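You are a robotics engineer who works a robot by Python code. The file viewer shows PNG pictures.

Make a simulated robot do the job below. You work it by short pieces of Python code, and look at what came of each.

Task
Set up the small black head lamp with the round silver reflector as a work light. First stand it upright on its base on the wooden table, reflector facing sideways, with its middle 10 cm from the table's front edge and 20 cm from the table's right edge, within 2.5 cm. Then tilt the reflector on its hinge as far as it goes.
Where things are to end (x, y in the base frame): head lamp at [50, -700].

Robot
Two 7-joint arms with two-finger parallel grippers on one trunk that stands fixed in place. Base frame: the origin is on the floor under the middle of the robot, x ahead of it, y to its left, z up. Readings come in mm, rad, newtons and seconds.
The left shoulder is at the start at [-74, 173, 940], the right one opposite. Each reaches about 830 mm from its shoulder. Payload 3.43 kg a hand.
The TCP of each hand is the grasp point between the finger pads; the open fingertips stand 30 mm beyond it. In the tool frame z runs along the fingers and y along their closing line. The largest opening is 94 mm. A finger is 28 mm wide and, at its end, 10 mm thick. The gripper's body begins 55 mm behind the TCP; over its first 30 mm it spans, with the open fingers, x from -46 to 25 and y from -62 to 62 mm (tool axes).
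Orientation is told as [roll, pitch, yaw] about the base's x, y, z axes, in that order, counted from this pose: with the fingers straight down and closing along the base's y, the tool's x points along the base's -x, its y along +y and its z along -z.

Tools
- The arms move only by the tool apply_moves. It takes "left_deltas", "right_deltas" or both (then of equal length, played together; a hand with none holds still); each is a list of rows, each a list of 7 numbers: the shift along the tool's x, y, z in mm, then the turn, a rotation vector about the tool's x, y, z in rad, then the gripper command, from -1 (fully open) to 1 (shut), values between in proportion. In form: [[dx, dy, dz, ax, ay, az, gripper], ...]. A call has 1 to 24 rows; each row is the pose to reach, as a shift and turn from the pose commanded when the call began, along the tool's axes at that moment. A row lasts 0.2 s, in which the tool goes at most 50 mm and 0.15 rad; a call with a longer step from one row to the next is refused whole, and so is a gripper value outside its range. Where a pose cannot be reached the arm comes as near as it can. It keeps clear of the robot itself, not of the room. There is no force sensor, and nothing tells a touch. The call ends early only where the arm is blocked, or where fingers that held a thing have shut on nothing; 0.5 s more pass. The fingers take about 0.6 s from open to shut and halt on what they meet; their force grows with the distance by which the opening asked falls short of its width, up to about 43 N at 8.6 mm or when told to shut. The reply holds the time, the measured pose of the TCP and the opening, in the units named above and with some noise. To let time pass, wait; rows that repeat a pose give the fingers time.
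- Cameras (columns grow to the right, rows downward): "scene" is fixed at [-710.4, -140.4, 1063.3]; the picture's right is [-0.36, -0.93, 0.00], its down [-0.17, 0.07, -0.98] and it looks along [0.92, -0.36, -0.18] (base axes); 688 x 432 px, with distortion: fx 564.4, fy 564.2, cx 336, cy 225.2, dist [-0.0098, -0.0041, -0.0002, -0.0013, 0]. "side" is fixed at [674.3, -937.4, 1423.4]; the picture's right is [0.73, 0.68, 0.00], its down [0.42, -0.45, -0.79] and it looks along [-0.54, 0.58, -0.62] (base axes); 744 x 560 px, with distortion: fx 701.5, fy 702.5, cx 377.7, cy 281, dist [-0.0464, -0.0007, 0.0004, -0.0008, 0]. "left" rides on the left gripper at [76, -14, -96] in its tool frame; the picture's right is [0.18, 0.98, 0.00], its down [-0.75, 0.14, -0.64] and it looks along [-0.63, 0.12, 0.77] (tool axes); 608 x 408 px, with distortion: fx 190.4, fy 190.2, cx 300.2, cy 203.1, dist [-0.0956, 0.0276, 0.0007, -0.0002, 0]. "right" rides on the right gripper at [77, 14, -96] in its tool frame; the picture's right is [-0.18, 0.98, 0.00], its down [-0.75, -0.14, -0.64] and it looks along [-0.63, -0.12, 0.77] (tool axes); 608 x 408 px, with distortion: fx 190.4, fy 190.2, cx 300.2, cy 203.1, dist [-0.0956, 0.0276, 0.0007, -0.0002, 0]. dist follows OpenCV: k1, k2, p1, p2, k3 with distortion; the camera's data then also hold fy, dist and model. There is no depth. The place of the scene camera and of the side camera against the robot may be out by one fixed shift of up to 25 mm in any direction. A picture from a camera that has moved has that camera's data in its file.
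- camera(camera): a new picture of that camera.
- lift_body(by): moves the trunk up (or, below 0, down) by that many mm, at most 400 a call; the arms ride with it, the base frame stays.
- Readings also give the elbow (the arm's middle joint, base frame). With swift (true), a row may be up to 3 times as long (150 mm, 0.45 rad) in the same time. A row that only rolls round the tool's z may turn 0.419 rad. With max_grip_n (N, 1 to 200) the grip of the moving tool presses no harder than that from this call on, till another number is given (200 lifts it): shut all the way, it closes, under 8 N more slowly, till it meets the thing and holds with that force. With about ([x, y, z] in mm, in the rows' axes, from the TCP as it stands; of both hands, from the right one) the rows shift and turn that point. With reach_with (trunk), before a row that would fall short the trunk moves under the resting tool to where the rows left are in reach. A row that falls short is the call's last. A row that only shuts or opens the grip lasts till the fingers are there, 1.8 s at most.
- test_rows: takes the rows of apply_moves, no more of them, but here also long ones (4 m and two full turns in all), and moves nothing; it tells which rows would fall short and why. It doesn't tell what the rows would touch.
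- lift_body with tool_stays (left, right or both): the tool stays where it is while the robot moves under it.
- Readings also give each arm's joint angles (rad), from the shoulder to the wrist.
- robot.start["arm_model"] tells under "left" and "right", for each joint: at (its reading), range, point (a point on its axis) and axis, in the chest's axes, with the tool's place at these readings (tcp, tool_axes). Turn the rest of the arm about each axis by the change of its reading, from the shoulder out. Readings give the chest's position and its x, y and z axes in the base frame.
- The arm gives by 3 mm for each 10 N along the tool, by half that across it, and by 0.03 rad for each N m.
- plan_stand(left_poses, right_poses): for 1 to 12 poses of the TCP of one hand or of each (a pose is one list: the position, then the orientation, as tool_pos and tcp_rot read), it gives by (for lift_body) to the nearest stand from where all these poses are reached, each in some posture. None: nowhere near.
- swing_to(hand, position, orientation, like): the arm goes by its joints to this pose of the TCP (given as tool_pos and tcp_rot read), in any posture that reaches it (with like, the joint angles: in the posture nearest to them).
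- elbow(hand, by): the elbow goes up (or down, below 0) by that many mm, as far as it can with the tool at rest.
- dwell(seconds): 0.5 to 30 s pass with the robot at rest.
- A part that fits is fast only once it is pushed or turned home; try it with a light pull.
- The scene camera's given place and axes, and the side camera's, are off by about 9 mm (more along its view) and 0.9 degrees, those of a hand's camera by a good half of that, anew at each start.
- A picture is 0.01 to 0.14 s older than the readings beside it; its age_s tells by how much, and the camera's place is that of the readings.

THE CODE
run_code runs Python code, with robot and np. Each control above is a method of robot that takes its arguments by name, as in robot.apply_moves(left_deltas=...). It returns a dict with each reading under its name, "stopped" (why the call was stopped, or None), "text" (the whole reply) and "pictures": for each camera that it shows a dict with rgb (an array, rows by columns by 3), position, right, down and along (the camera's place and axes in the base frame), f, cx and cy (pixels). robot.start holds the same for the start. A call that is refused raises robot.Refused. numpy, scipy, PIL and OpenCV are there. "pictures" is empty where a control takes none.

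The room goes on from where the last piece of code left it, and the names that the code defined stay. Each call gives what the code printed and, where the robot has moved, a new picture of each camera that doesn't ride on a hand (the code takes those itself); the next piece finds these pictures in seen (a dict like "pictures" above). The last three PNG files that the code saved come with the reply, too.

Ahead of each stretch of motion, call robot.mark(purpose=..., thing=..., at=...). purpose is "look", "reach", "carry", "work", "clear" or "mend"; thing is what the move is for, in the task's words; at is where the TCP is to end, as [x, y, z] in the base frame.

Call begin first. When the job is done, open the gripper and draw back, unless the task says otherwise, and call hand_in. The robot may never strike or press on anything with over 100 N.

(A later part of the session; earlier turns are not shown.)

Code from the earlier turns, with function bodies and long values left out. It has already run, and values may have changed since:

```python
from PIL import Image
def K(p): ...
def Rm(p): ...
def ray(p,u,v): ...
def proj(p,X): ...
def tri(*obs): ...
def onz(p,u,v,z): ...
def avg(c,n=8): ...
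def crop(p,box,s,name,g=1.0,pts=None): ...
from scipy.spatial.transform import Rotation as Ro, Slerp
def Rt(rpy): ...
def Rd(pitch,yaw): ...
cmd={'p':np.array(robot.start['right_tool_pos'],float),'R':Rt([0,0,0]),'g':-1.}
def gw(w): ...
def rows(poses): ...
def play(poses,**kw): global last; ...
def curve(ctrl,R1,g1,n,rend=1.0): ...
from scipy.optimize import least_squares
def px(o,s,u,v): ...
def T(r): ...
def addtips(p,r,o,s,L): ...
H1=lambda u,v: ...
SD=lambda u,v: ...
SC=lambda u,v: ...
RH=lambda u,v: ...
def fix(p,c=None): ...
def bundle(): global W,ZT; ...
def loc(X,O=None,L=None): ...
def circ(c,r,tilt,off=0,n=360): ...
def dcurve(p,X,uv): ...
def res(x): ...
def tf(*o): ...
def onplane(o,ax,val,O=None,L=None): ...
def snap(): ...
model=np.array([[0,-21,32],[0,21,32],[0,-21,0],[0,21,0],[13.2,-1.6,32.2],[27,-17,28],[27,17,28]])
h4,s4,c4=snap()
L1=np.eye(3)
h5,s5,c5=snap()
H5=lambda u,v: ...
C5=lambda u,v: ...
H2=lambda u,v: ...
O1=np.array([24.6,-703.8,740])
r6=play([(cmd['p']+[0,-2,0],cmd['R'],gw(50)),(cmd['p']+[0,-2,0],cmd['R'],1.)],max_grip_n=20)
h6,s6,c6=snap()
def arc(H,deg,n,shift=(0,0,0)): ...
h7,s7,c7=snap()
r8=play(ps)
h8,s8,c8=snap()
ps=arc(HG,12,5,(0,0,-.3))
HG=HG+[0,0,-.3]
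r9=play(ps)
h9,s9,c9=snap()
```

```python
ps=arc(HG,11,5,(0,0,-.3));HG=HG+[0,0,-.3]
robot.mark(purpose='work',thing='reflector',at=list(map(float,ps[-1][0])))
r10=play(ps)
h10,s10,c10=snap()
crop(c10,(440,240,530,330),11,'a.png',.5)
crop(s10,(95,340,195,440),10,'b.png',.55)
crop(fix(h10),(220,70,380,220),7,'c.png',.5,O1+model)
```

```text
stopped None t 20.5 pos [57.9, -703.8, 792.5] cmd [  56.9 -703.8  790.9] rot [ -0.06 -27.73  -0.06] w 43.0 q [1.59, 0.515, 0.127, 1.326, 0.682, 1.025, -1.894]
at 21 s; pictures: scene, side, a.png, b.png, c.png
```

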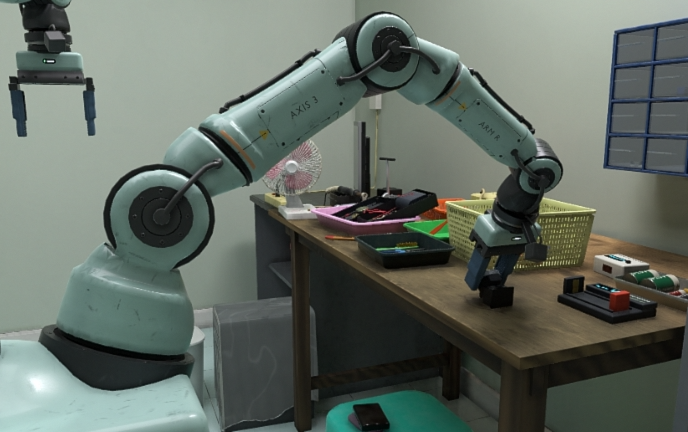

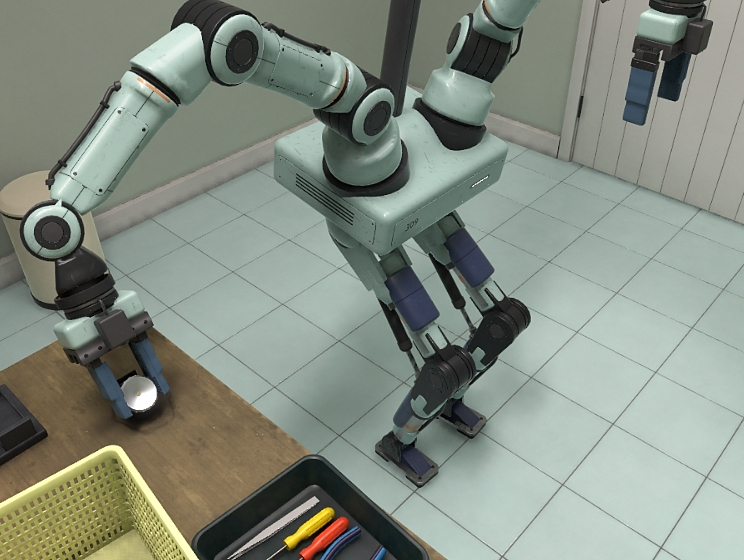

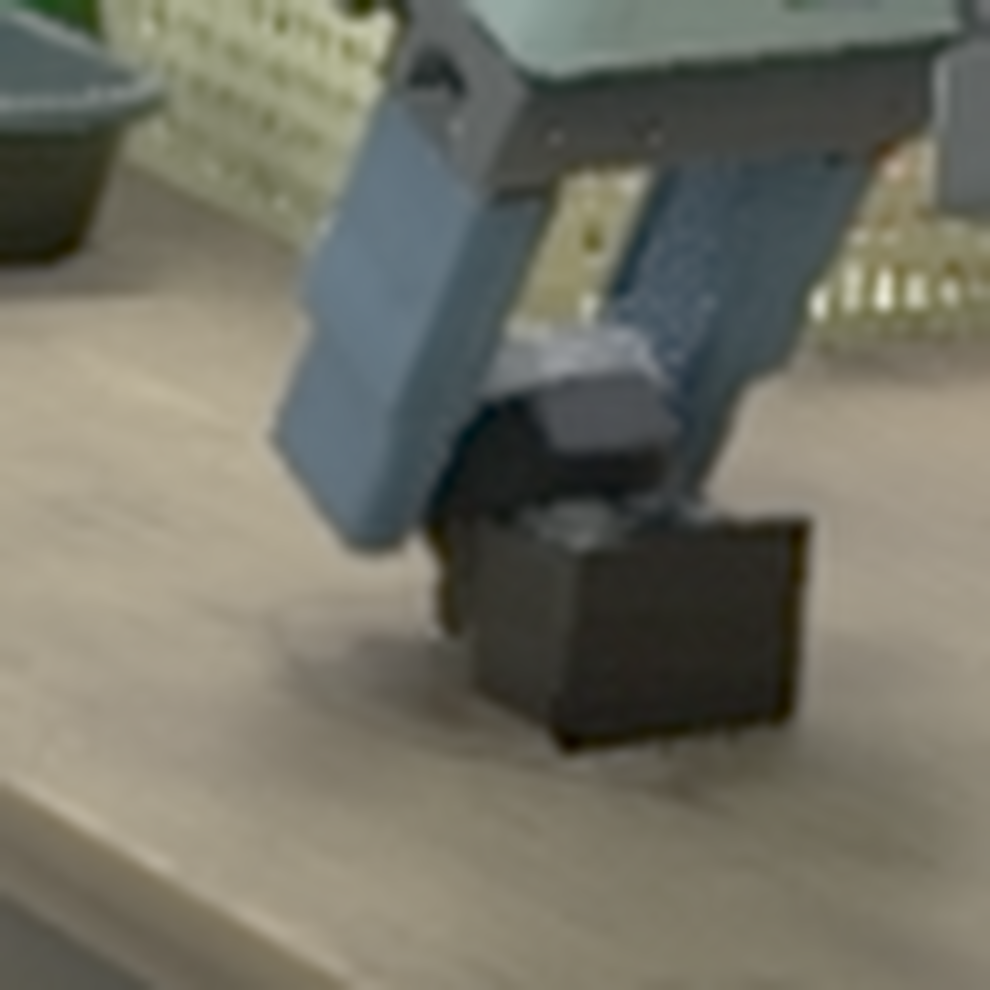

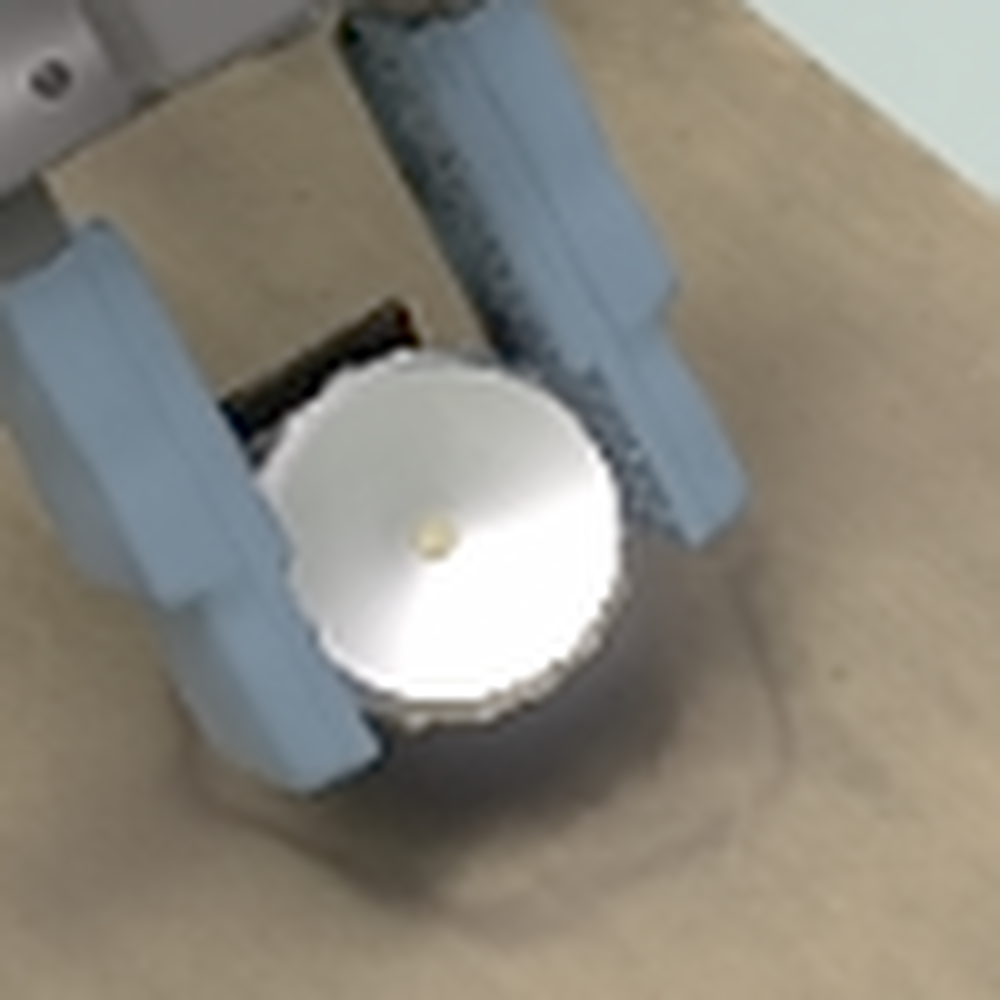

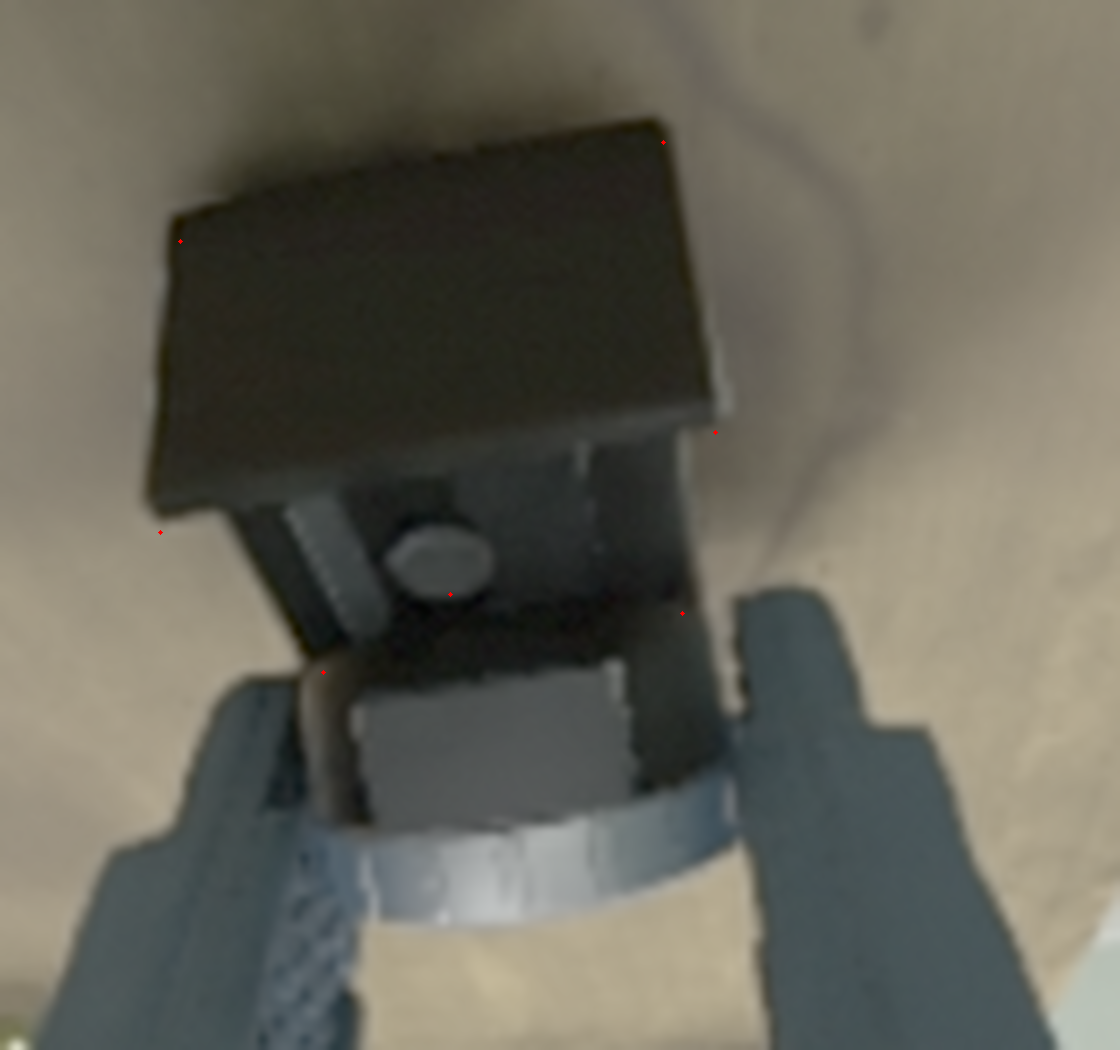

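```python
HH=lambda p:(lambda u,v:(p,px((220,70),7,u,v)))
Bm=np.array([[0,-21,32],[0,21,32],[0,-21,0],[0,21,0],[13.2,-1.6,32.2]])
def fitpose(p,M,uvs,x0=None):
    def f(x):
        R=Ro.from_euler('yz',[-x[3],x[4]],degrees=True).as_matrix()
        return (proj(fix(p),O1+x[:3]+M@R.T)-np.array([px((220,70),7,*a) for a in uvs])).ravel()
    s=least_squares(f,np.zeros(5) if x0 is None else x0);return s.x,np.abs(s.fun).max().round(2)
obsB={8:(h8,[(158,372),(697,270),(238,230),(667,150),(440,473)]),9:(h9,[(154,436),(706,335),(205,216),(666,127),(444,523)]),10:(h10,[(146,497),(714,400),(171,217),(665,117),(441,560)])}
blk=np.array([onplane(HH(h6)(*a),2,43.5,O1,L1) for a in [(355,672),(608,635),(380,808),(623,775)]]);print(blk)
obsH={8:[(353,668),(618,625),(373,808),(632,772)],9:[(353,668),(618,625),(373,808),(632,772)],10:[(353,705),(622,660),(373,828),(636,795)]}
for k in obsB:
    p,uv=obsB[k];xb,e=fitpose(p,Bm,uv)
    Rb=Ro.from_euler('yz',[-xb[3],xb[4]],degrees=True).as_matrix()
    # head: rotation about the pinch point, which rides with the tool
    t6,R6,_=T(r6);t,R,_=T({8:r8,9:r9,10:r10}[k]);piv=O1+[50,0,22.5]
    def f(x):
        X=piv+(O1+blk-piv)@Ro.from_euler('y',-x[0],degrees=True).as_matrix().T
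        q=dict(fix(h6));return (proj(q,X)-np.array([px((220,70),7,*a) for a in obsH[k]])).ravel()
    s=least_squares(f,[0.]);hand=np.degrees(Ro.from_matrix(R@R6.T).magnitude())
    print(k,'body',xb.round(1),e,'hand',hand.round(1),'slip',s.x.round(1),'hinge',(hand+s.x[0]-xb[3]).round(1))
print('ref',fitpose(h4,Bm,[(u,v+280) for u,v in [(260,490),(745,412),(314,324),(710,256),(509,575)]]))
```

```text
[[ 33.8 -10.2  43.5]
 [ 34.2  10.6  43.5]
 [ 45.1 -10.4  43.5]
 [ 45.5  10.1  43.5]]
8 body [-1.1  0.9 -1.5 -1.  -0.7] 0.97 hand 30.0 slip [0.9] hinge 31.8
9 body [ 0.5 -0.7 -0.7 -0.2 -0.5] 0.36 hand 41.9 slip [0.9] hinge 43.0
10 body [-1.8  0.1 -1.1  1.4 -0.8] 1.04 hand 52.7 slip [-5.2] hinge 46.0
ref (array([ 0.676,  1.391, -3.537, -0.06 ,  0.114]), np.float64(0.34))
at 21 s; pictures: none, as the robot has not moved
```

```python
HG=HG+[-1.5,0,1.45]
ps=arc(HG,8,4,(-.5,0,1.2));HG=HG+[-.5,0,1.2]
robot.mark(purpose='work',thing='reflector',at=list(map(float,ps[-1][0])))
r11=play(ps)
h11,s11,c11=snap()
crop(c11,(440,240,530,330),11,'a.png',.5)
crop(s11,(95,340,195,440),10,'b.png',.55)
crop(fix(h11),(220,70,380,220),7,'c.png',.5,O1+model)
```

```text
stopped None t 21.8 pos [54.0, -702.9, 792.6] cmd [  52.2 -703.8  792.3] rot [ -0.06 -35.81  -0.06] w 43.0 q [1.686, 0.546, 0.192, 1.34, 0.815, 1.072, -2.026]
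at 22 s; pictures: scene, side, a.png, b.png, c.png
```

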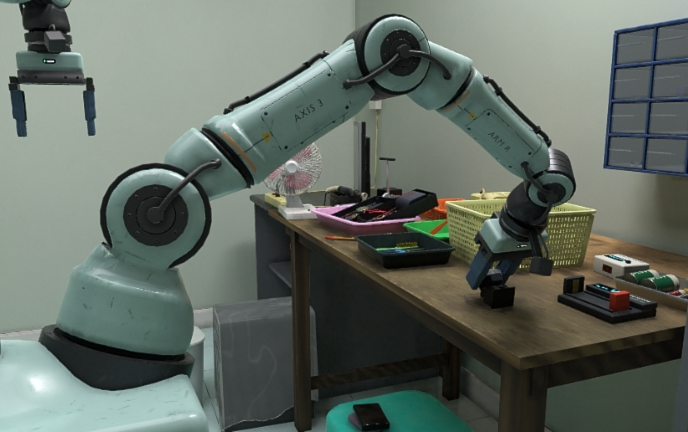

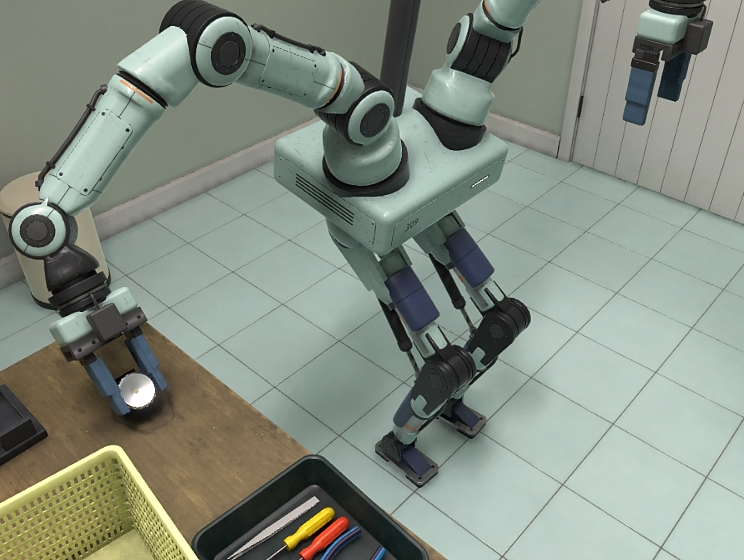

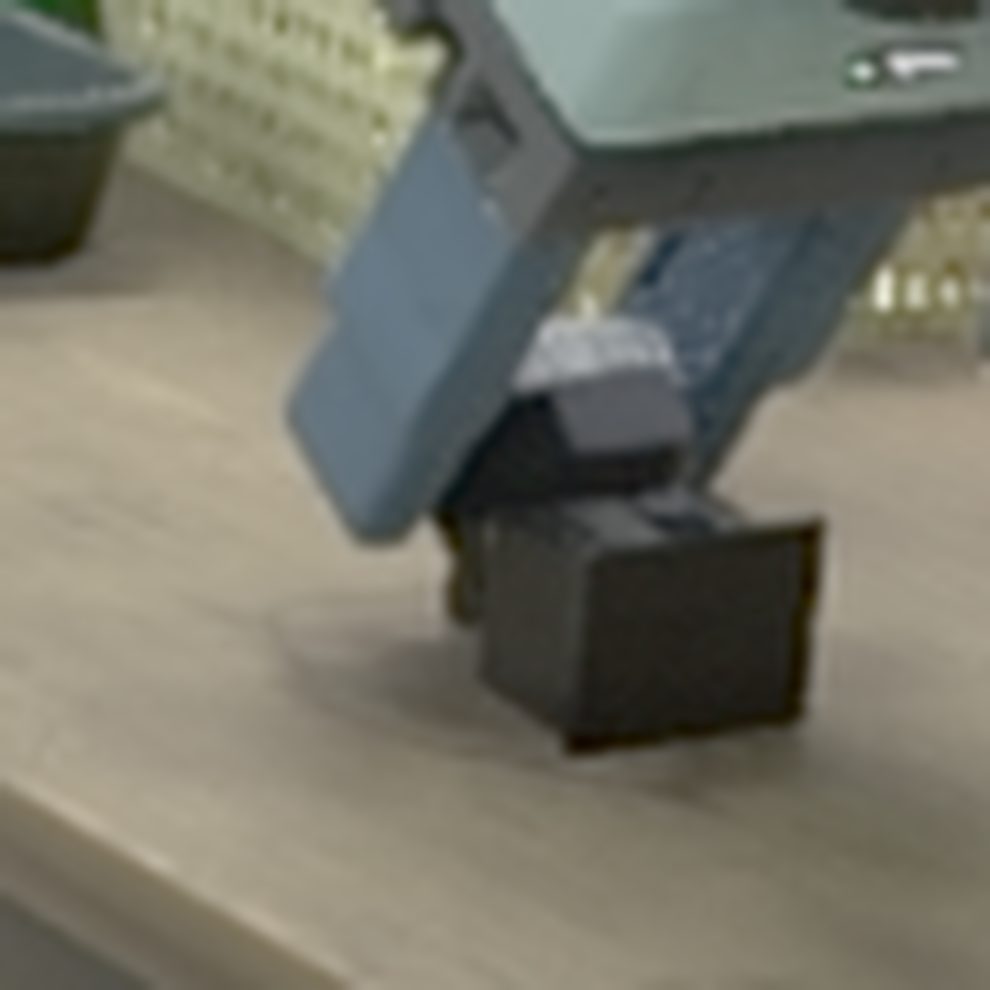

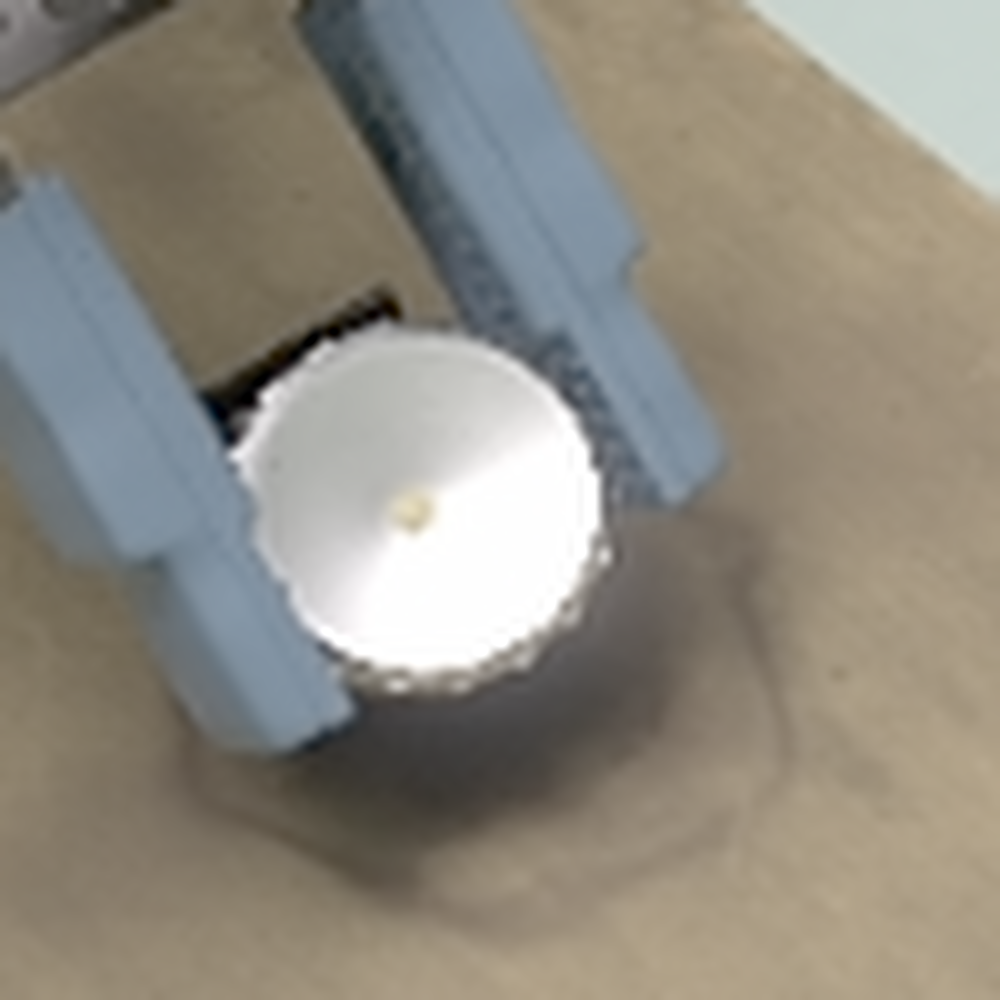

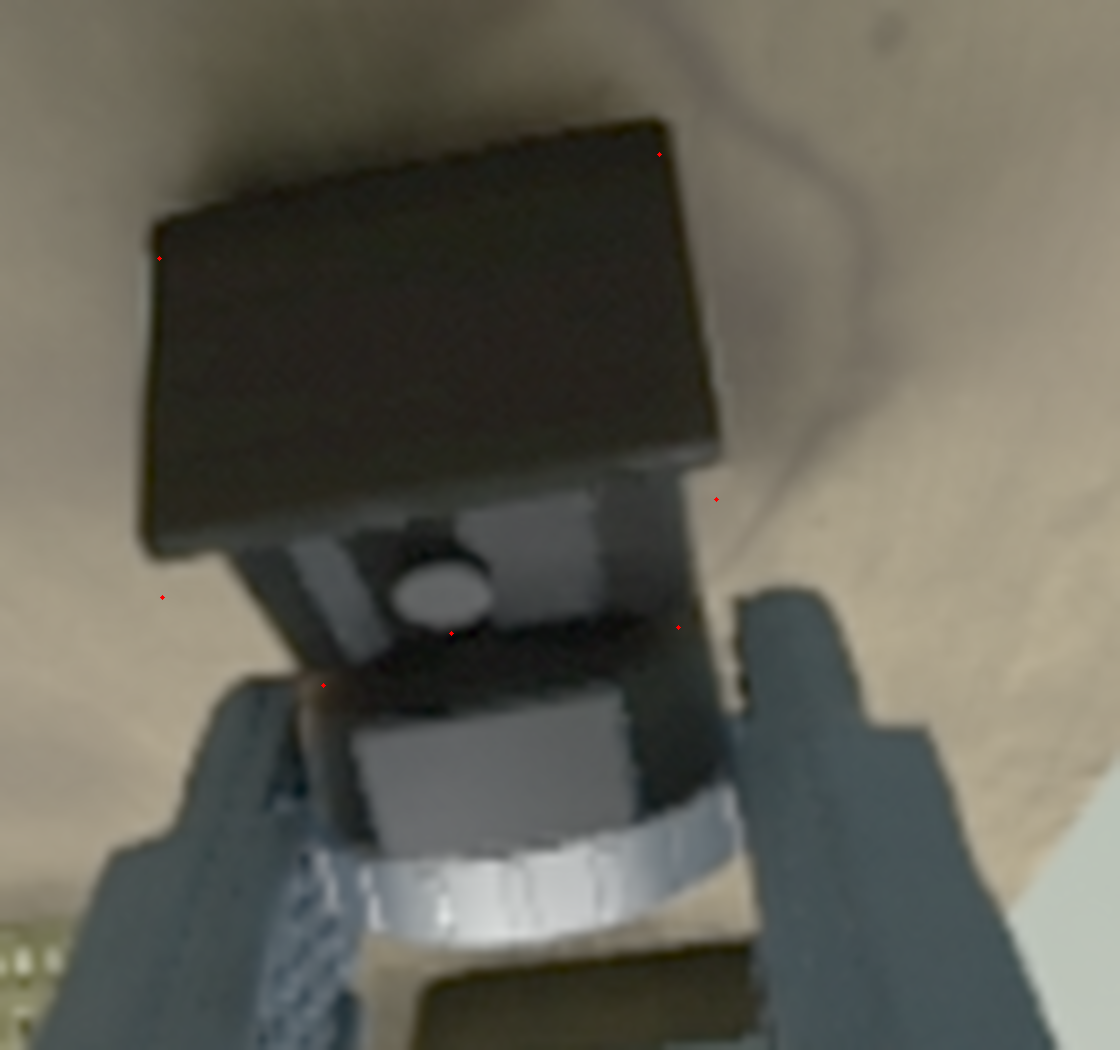

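```python
obsB[11]=(h11,[(141,540),(722,440),(150,224),(666,116),(441,595)]);obsH[11]=[(354,735),(620,683),(380,858),(638,822)]
RR={8:r8,9:r9,10:r10,11:r11}
for k in obsB:
    p,uv=obsB[k];xb,e=fitpose(p,Bm,uv)
    t6,R6,_=T(r6);t,R,_=T(RR[k]);piv=O1+[50,0,22.5]
    def f(x):
        X=piv+(O1+blk-piv)@Ro.from_euler('y',-x[0],degrees=True).as_matrix().T
        return (proj(fix(h6),X)-np.array([px((220,70),7,*a) for a in obsH[k]])).ravel()
    s=least_squares(f,[0.]);hand=np.degrees(Ro.from_matrix(R@R6.T).magnitude())
    print(k,'body',xb.round(1),e,'hand',hand.round(1),'slip',s.x.round(1),'hinge',(hand+s.x[0]-xb[3]).round(1))
ims=[]
for c in (c5,c9,c10,c11):
    crop(c,(470,262,522,314),10,'t.png',.45);ims.append(np.array(Image.open('t.png')))
import os;os.remove('t.png')
Image.fromarray(np.vstack([np.hstack(ims[:2]),np.hstack(ims[2:])])).save('a.png')
```

```text
8 body [-1.1  0.9 -1.5 -1.  -0.7] 0.97 hand 30.0 slip [0.9] hinge 31.8
9 body [ 0.5 -0.7 -0.7 -0.2 -0.5] 0.36 hand 41.9 slip [0.9] hinge 43.0
10 body [-1.8  0.1 -1.1  1.4 -0.8] 1.04 hand 52.7 slip [-5.2] hinge 46.0
11 body [-2.5  0.7 -1.4  5.  -0.6] 0.58 hand 60.7 slip [-10.8] hinge 44.9
at 22 s; pictures: a.png
```

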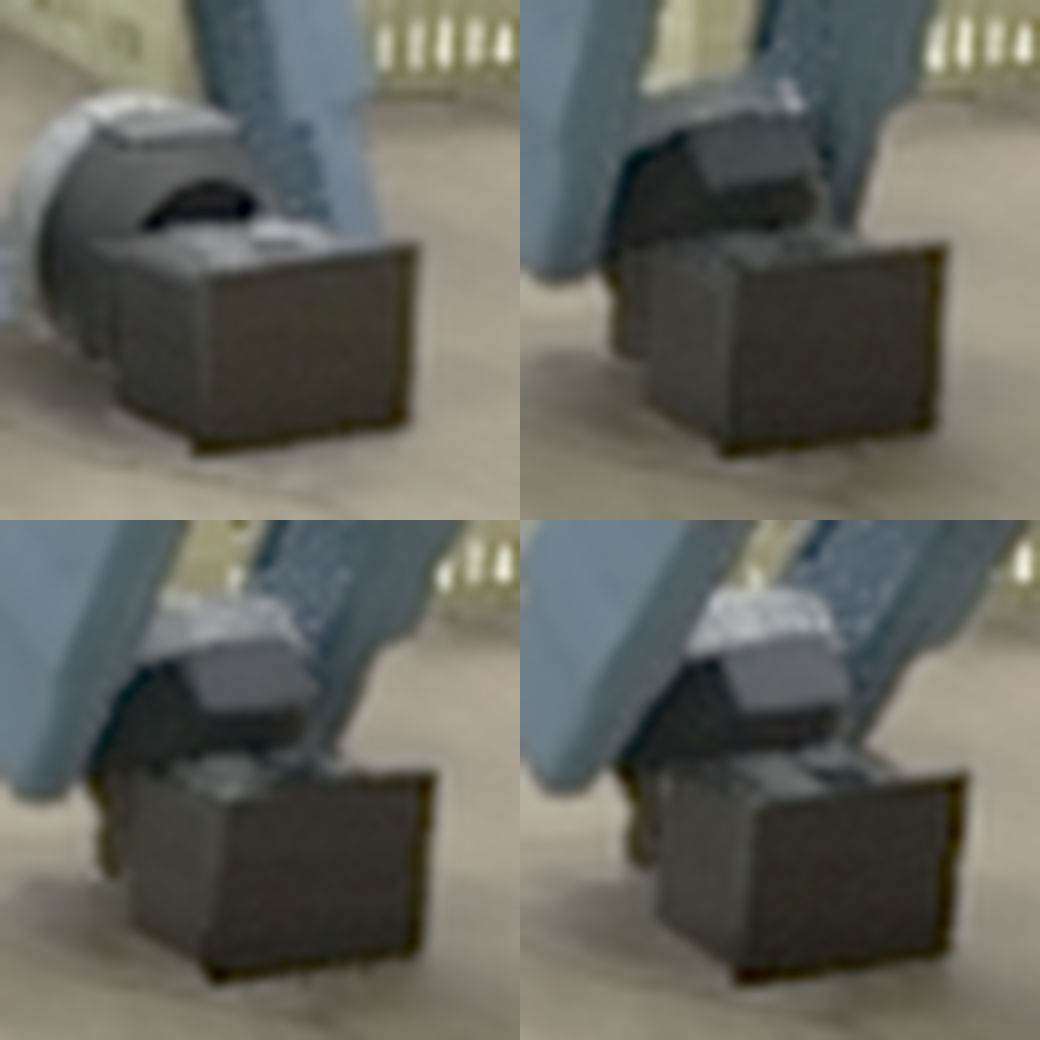

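```python
tp=cmd['p']+[3.0,0,-3.2]
robot.mark(purpose='work',thing='head lamp',at=list(map(float,tp)))
r12=play(curve([tp],cmd['R'],1,3))
h12,s12,c12=snap()
crop(c12,(440,240,530,330),11,'a.png',.5)
crop(fix(h12),(220,70,380,220),7,'c.png',.5,O1+model)
```

```text
stopped None t 22.8 pos [56.2, -703.9, 791.6] cmd [  55.2 -703.8  789.1] rot [ -0.06 -35.92   0.  ] w 43.1 q [1.682, 0.552, 0.194, 1.342, 0.819, 1.061, -2.028]
at 23 s; pictures: scene, side, a.png, c.png
```

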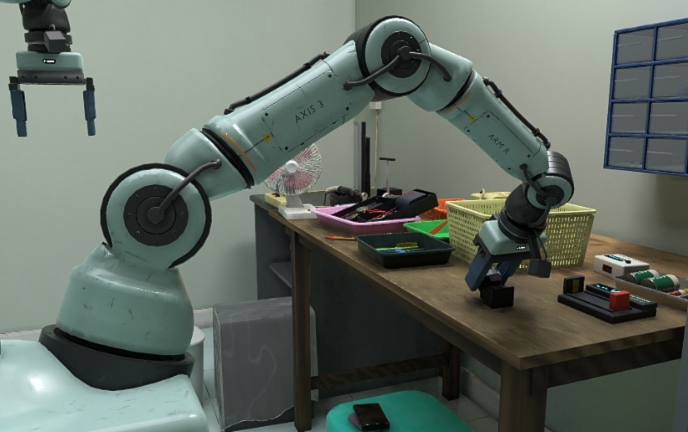

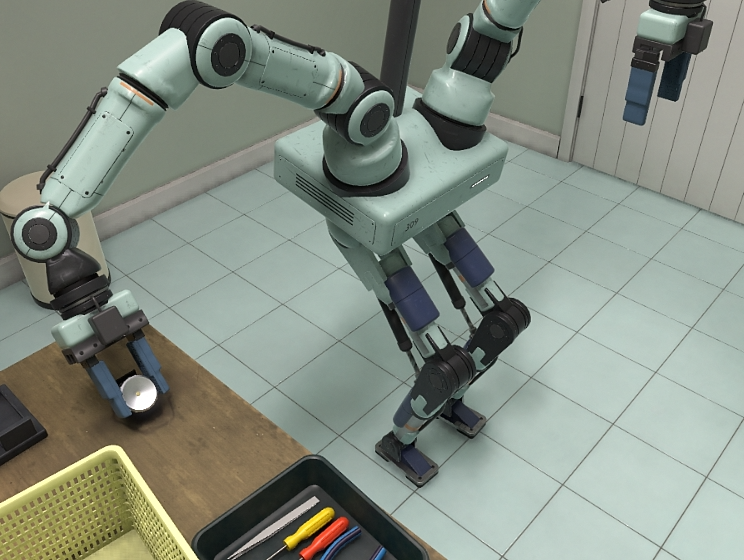

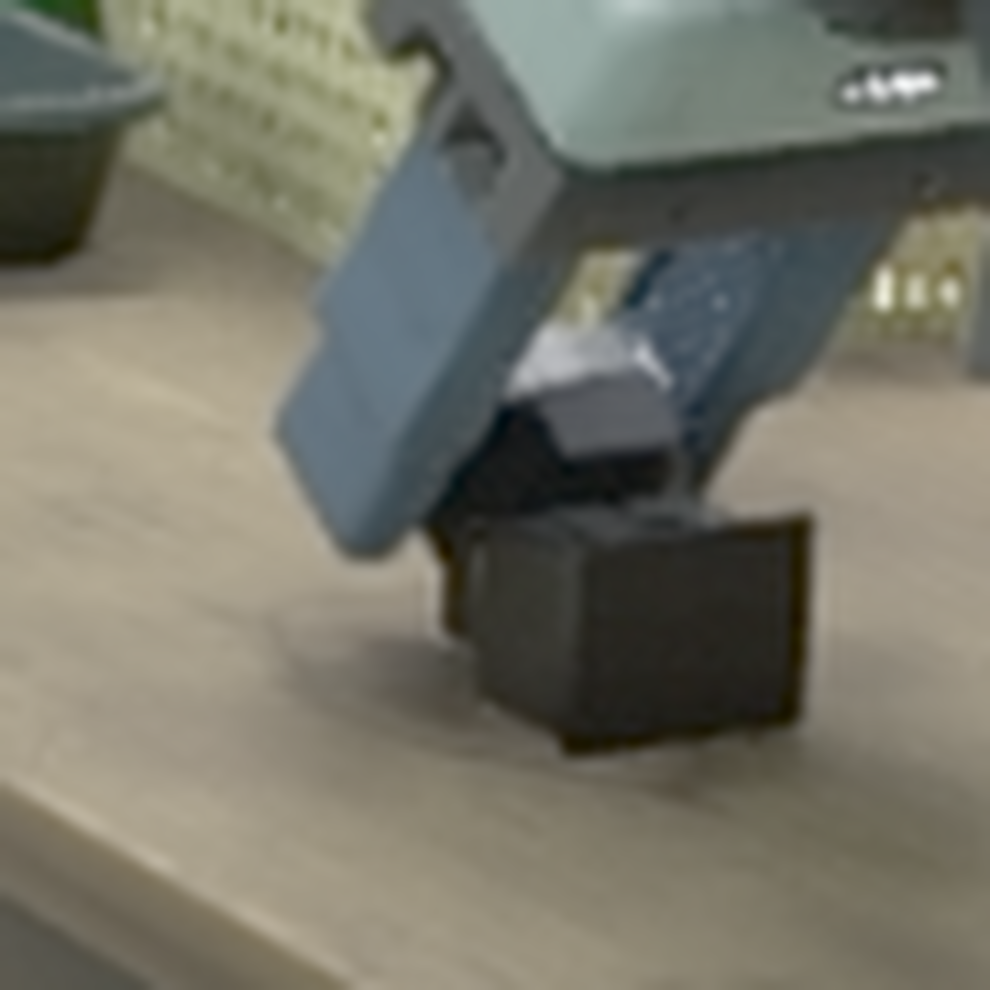

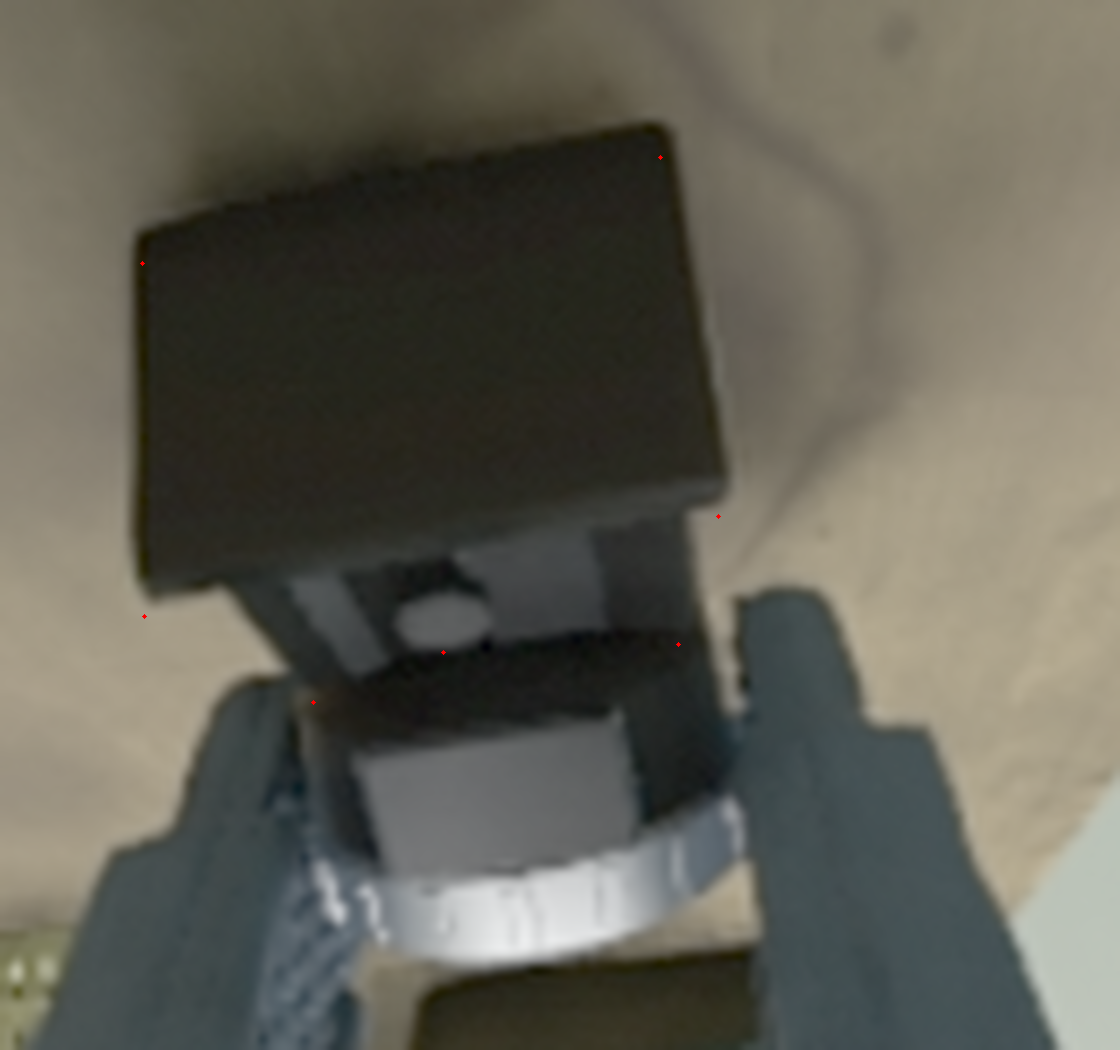

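```python
robot.mark(purpose='clear',thing='head lamp',at=list(map(float,cmd['p'])))
r13=play([(cmd['p'],cmd['R'],gw(48)),(cmd['p'],cmd['R'],gw(72))])
h13,s13,c13=snap()
crop(c13,(440,240,530,330),11,'a.png',.5)
crop(s13,(95,340,195,440),10,'b.png',.55)
crop(fix(h13),(220,70,380,220),7,'c.png',.5,O1+model)
```

```text
stopped None t 23.5 pos [54.8, -703.5, 787.5] cmd [  55.2 -703.8  789.1] rot [  0.06 -35.92  -0.11] w 71.9 q [1.682, 0.555, 0.194, 1.347, 0.82, 1.058, -2.033]
at 24 s; pictures: scene, side, a.png, b.png, c.png
```

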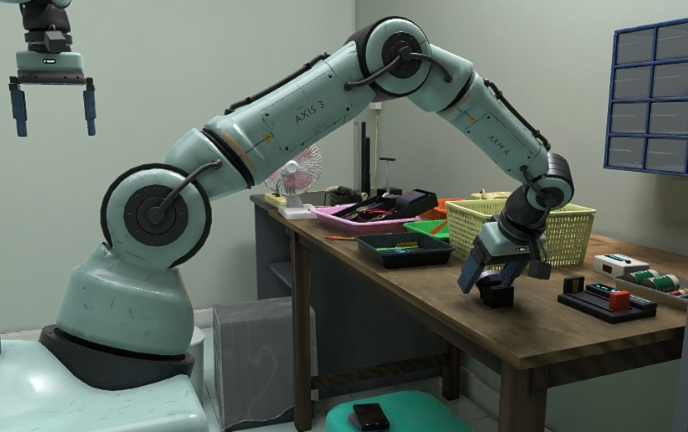

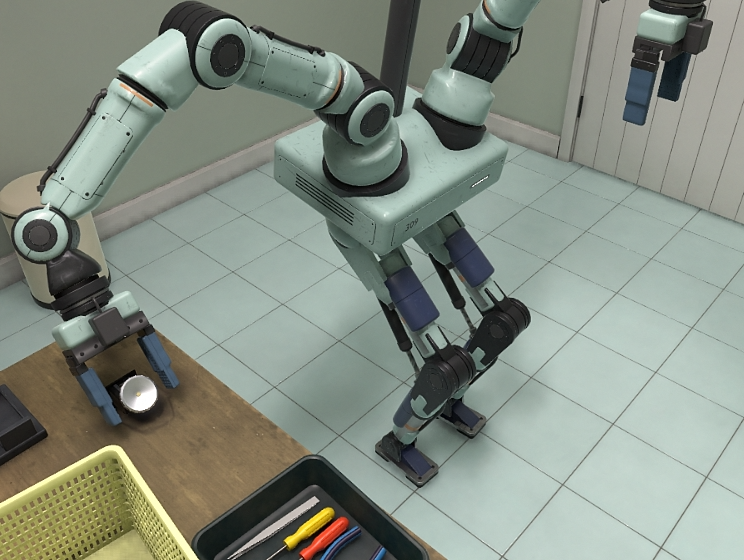

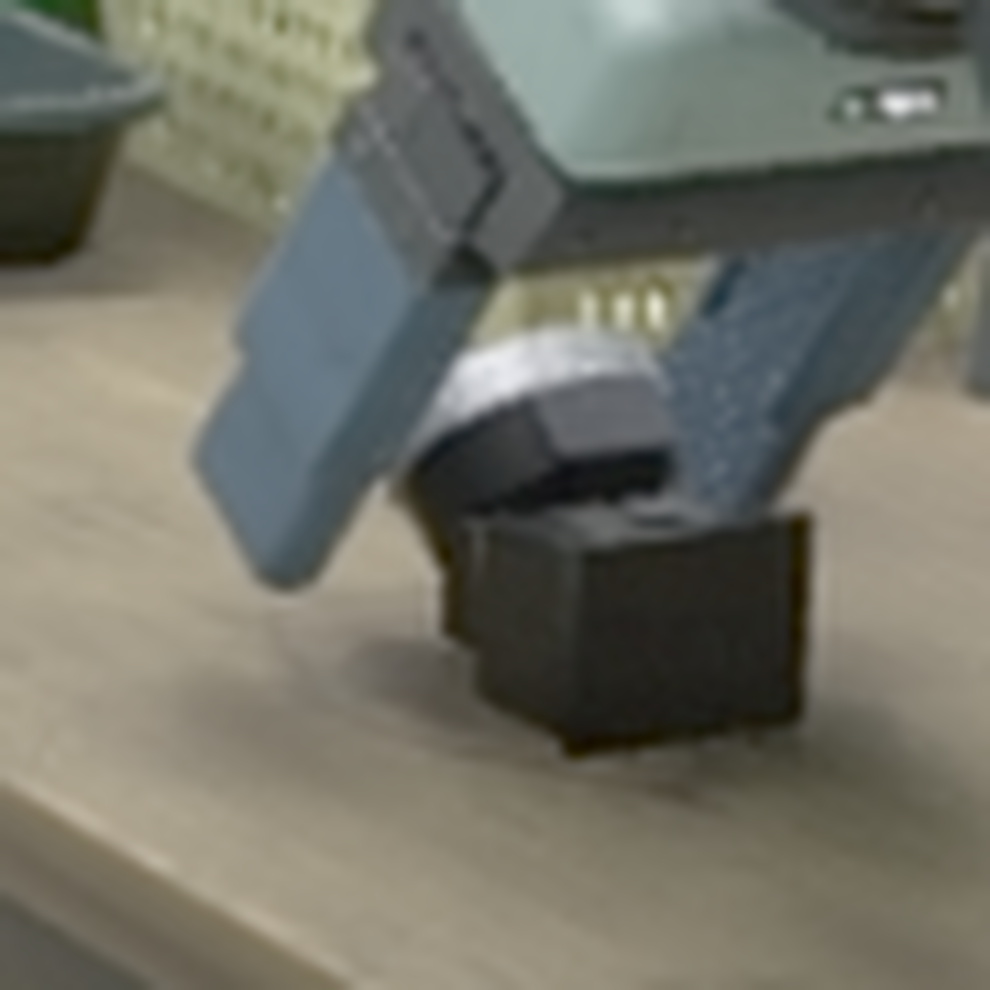

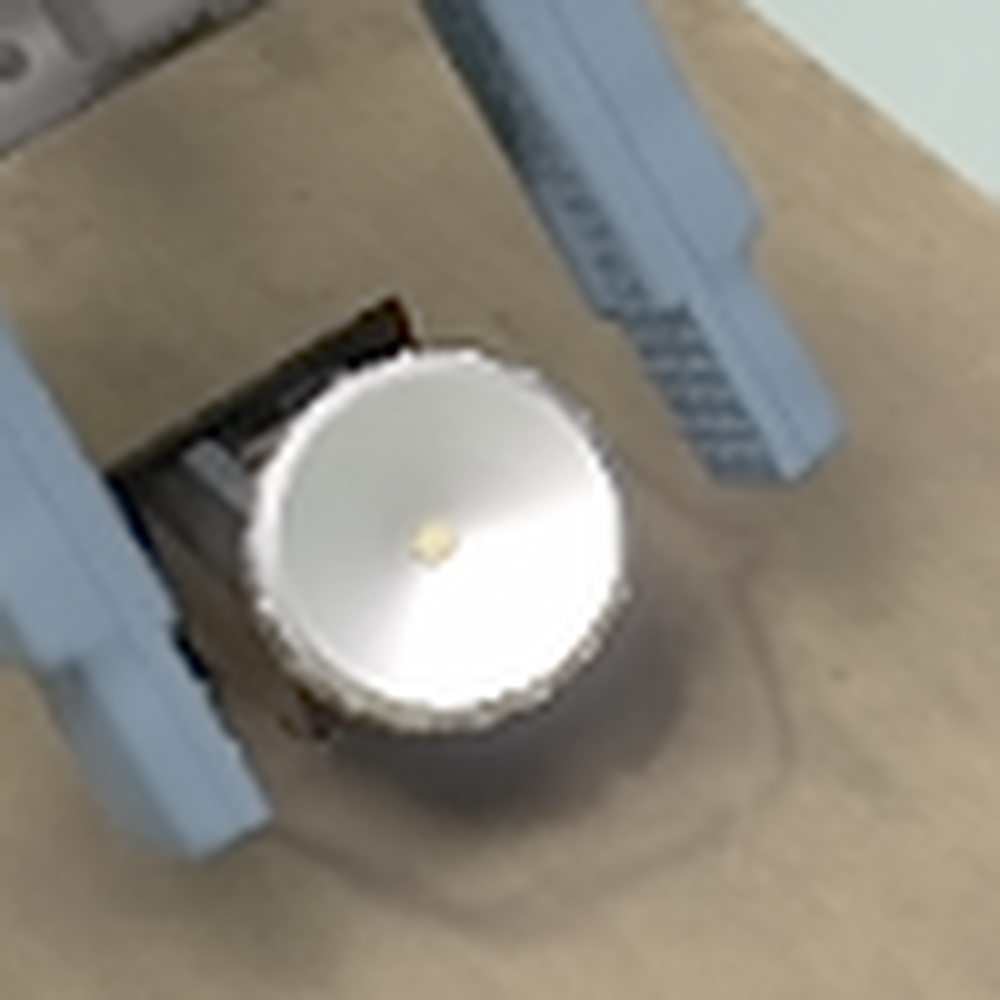

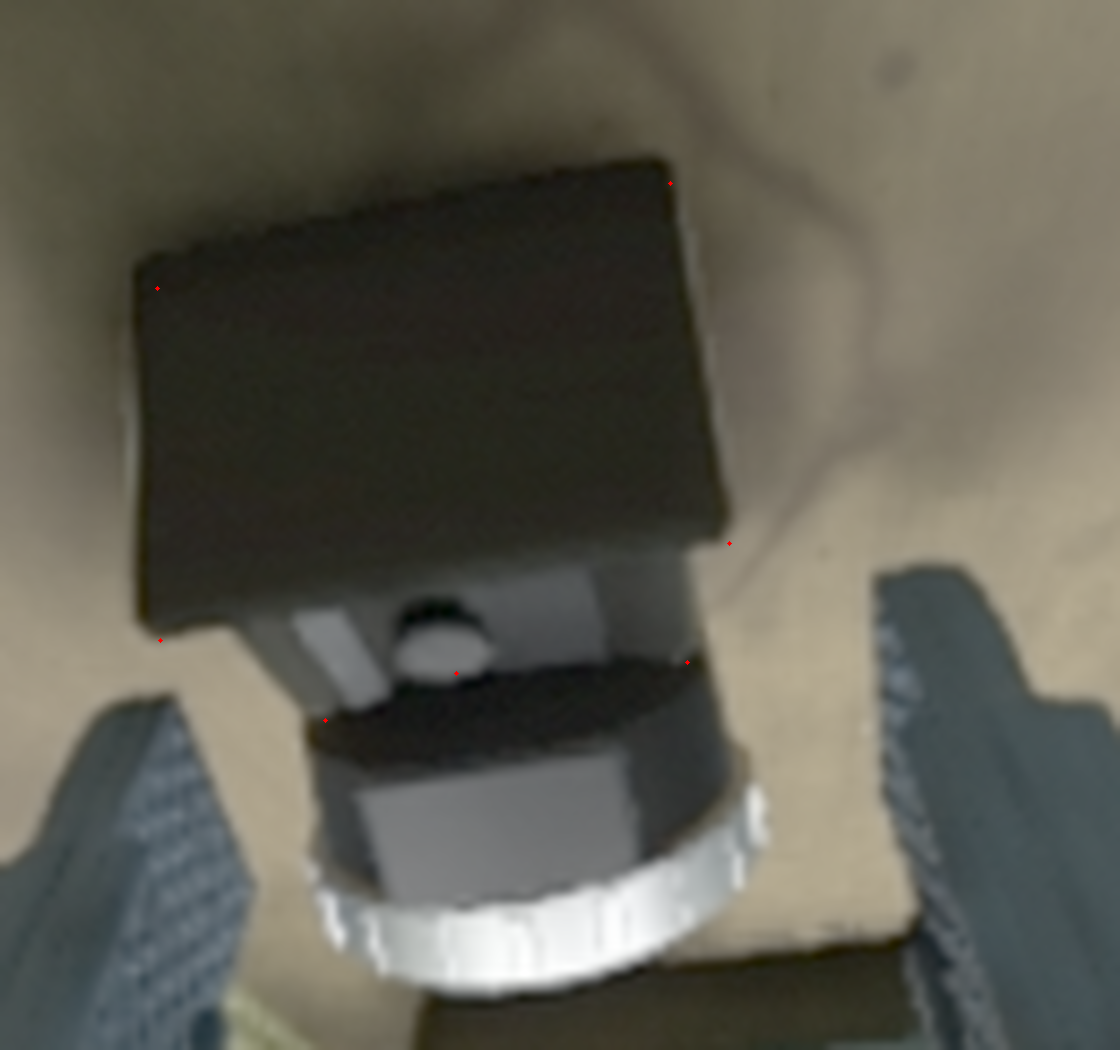

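```python
p0=cmd['p'];E=np.array([20,-650,950.])
robot.mark(purpose='clear',thing='head lamp',at=list(map(float,E)))
ps=curve([p0+[-25,0,50],p0+[-35,0,100],p0+[-35,0,135],E],Rd(-8,0),-1,8)
r14=play(ps)
h14,s14,c14=snap()
crop(c14,(440,240,530,330),11,'a.png',.5)
O2=O1+[-2.5,0,0];Q=Ro.from_euler('y',-45,degrees=True).as_matrix()
ring=np.array([29,0,22])+(circ([55.5,0,22.5],22.5,0,0,30)-[29,0,22])@Q.T
crop(fix(s14),(95,340,195,440),10,'b.png',.55,O2+np.r_[model[:3],ring])
u,v=proj(h14,[O2+[28,0,25]])[0].astype(int)
crop(fix(h14),(u-45,v-45,u+45,v+45),11,'c.png',.55,O2+np.r_[model[:5],ring])
print('middle',O2+[30,0,0],'from table corner',O2+[30,0,0]-W['corner'])
```

```text
stopped None t 25.6 pos [19.8, -651.5, 949.7] cmd [  20. -650.  950.] rot [-0.29 -7.91 -0.17] w 93.9 q [1.513, 0.136, 0.017, 1.365, 0.302, 1.278, -1.585]
middle [  52.1 -703.8  740. ] from table corner [201.517 -97.472   1.532]
at 26 s; pictures: scene, side, a.png, b.png, c.png
```

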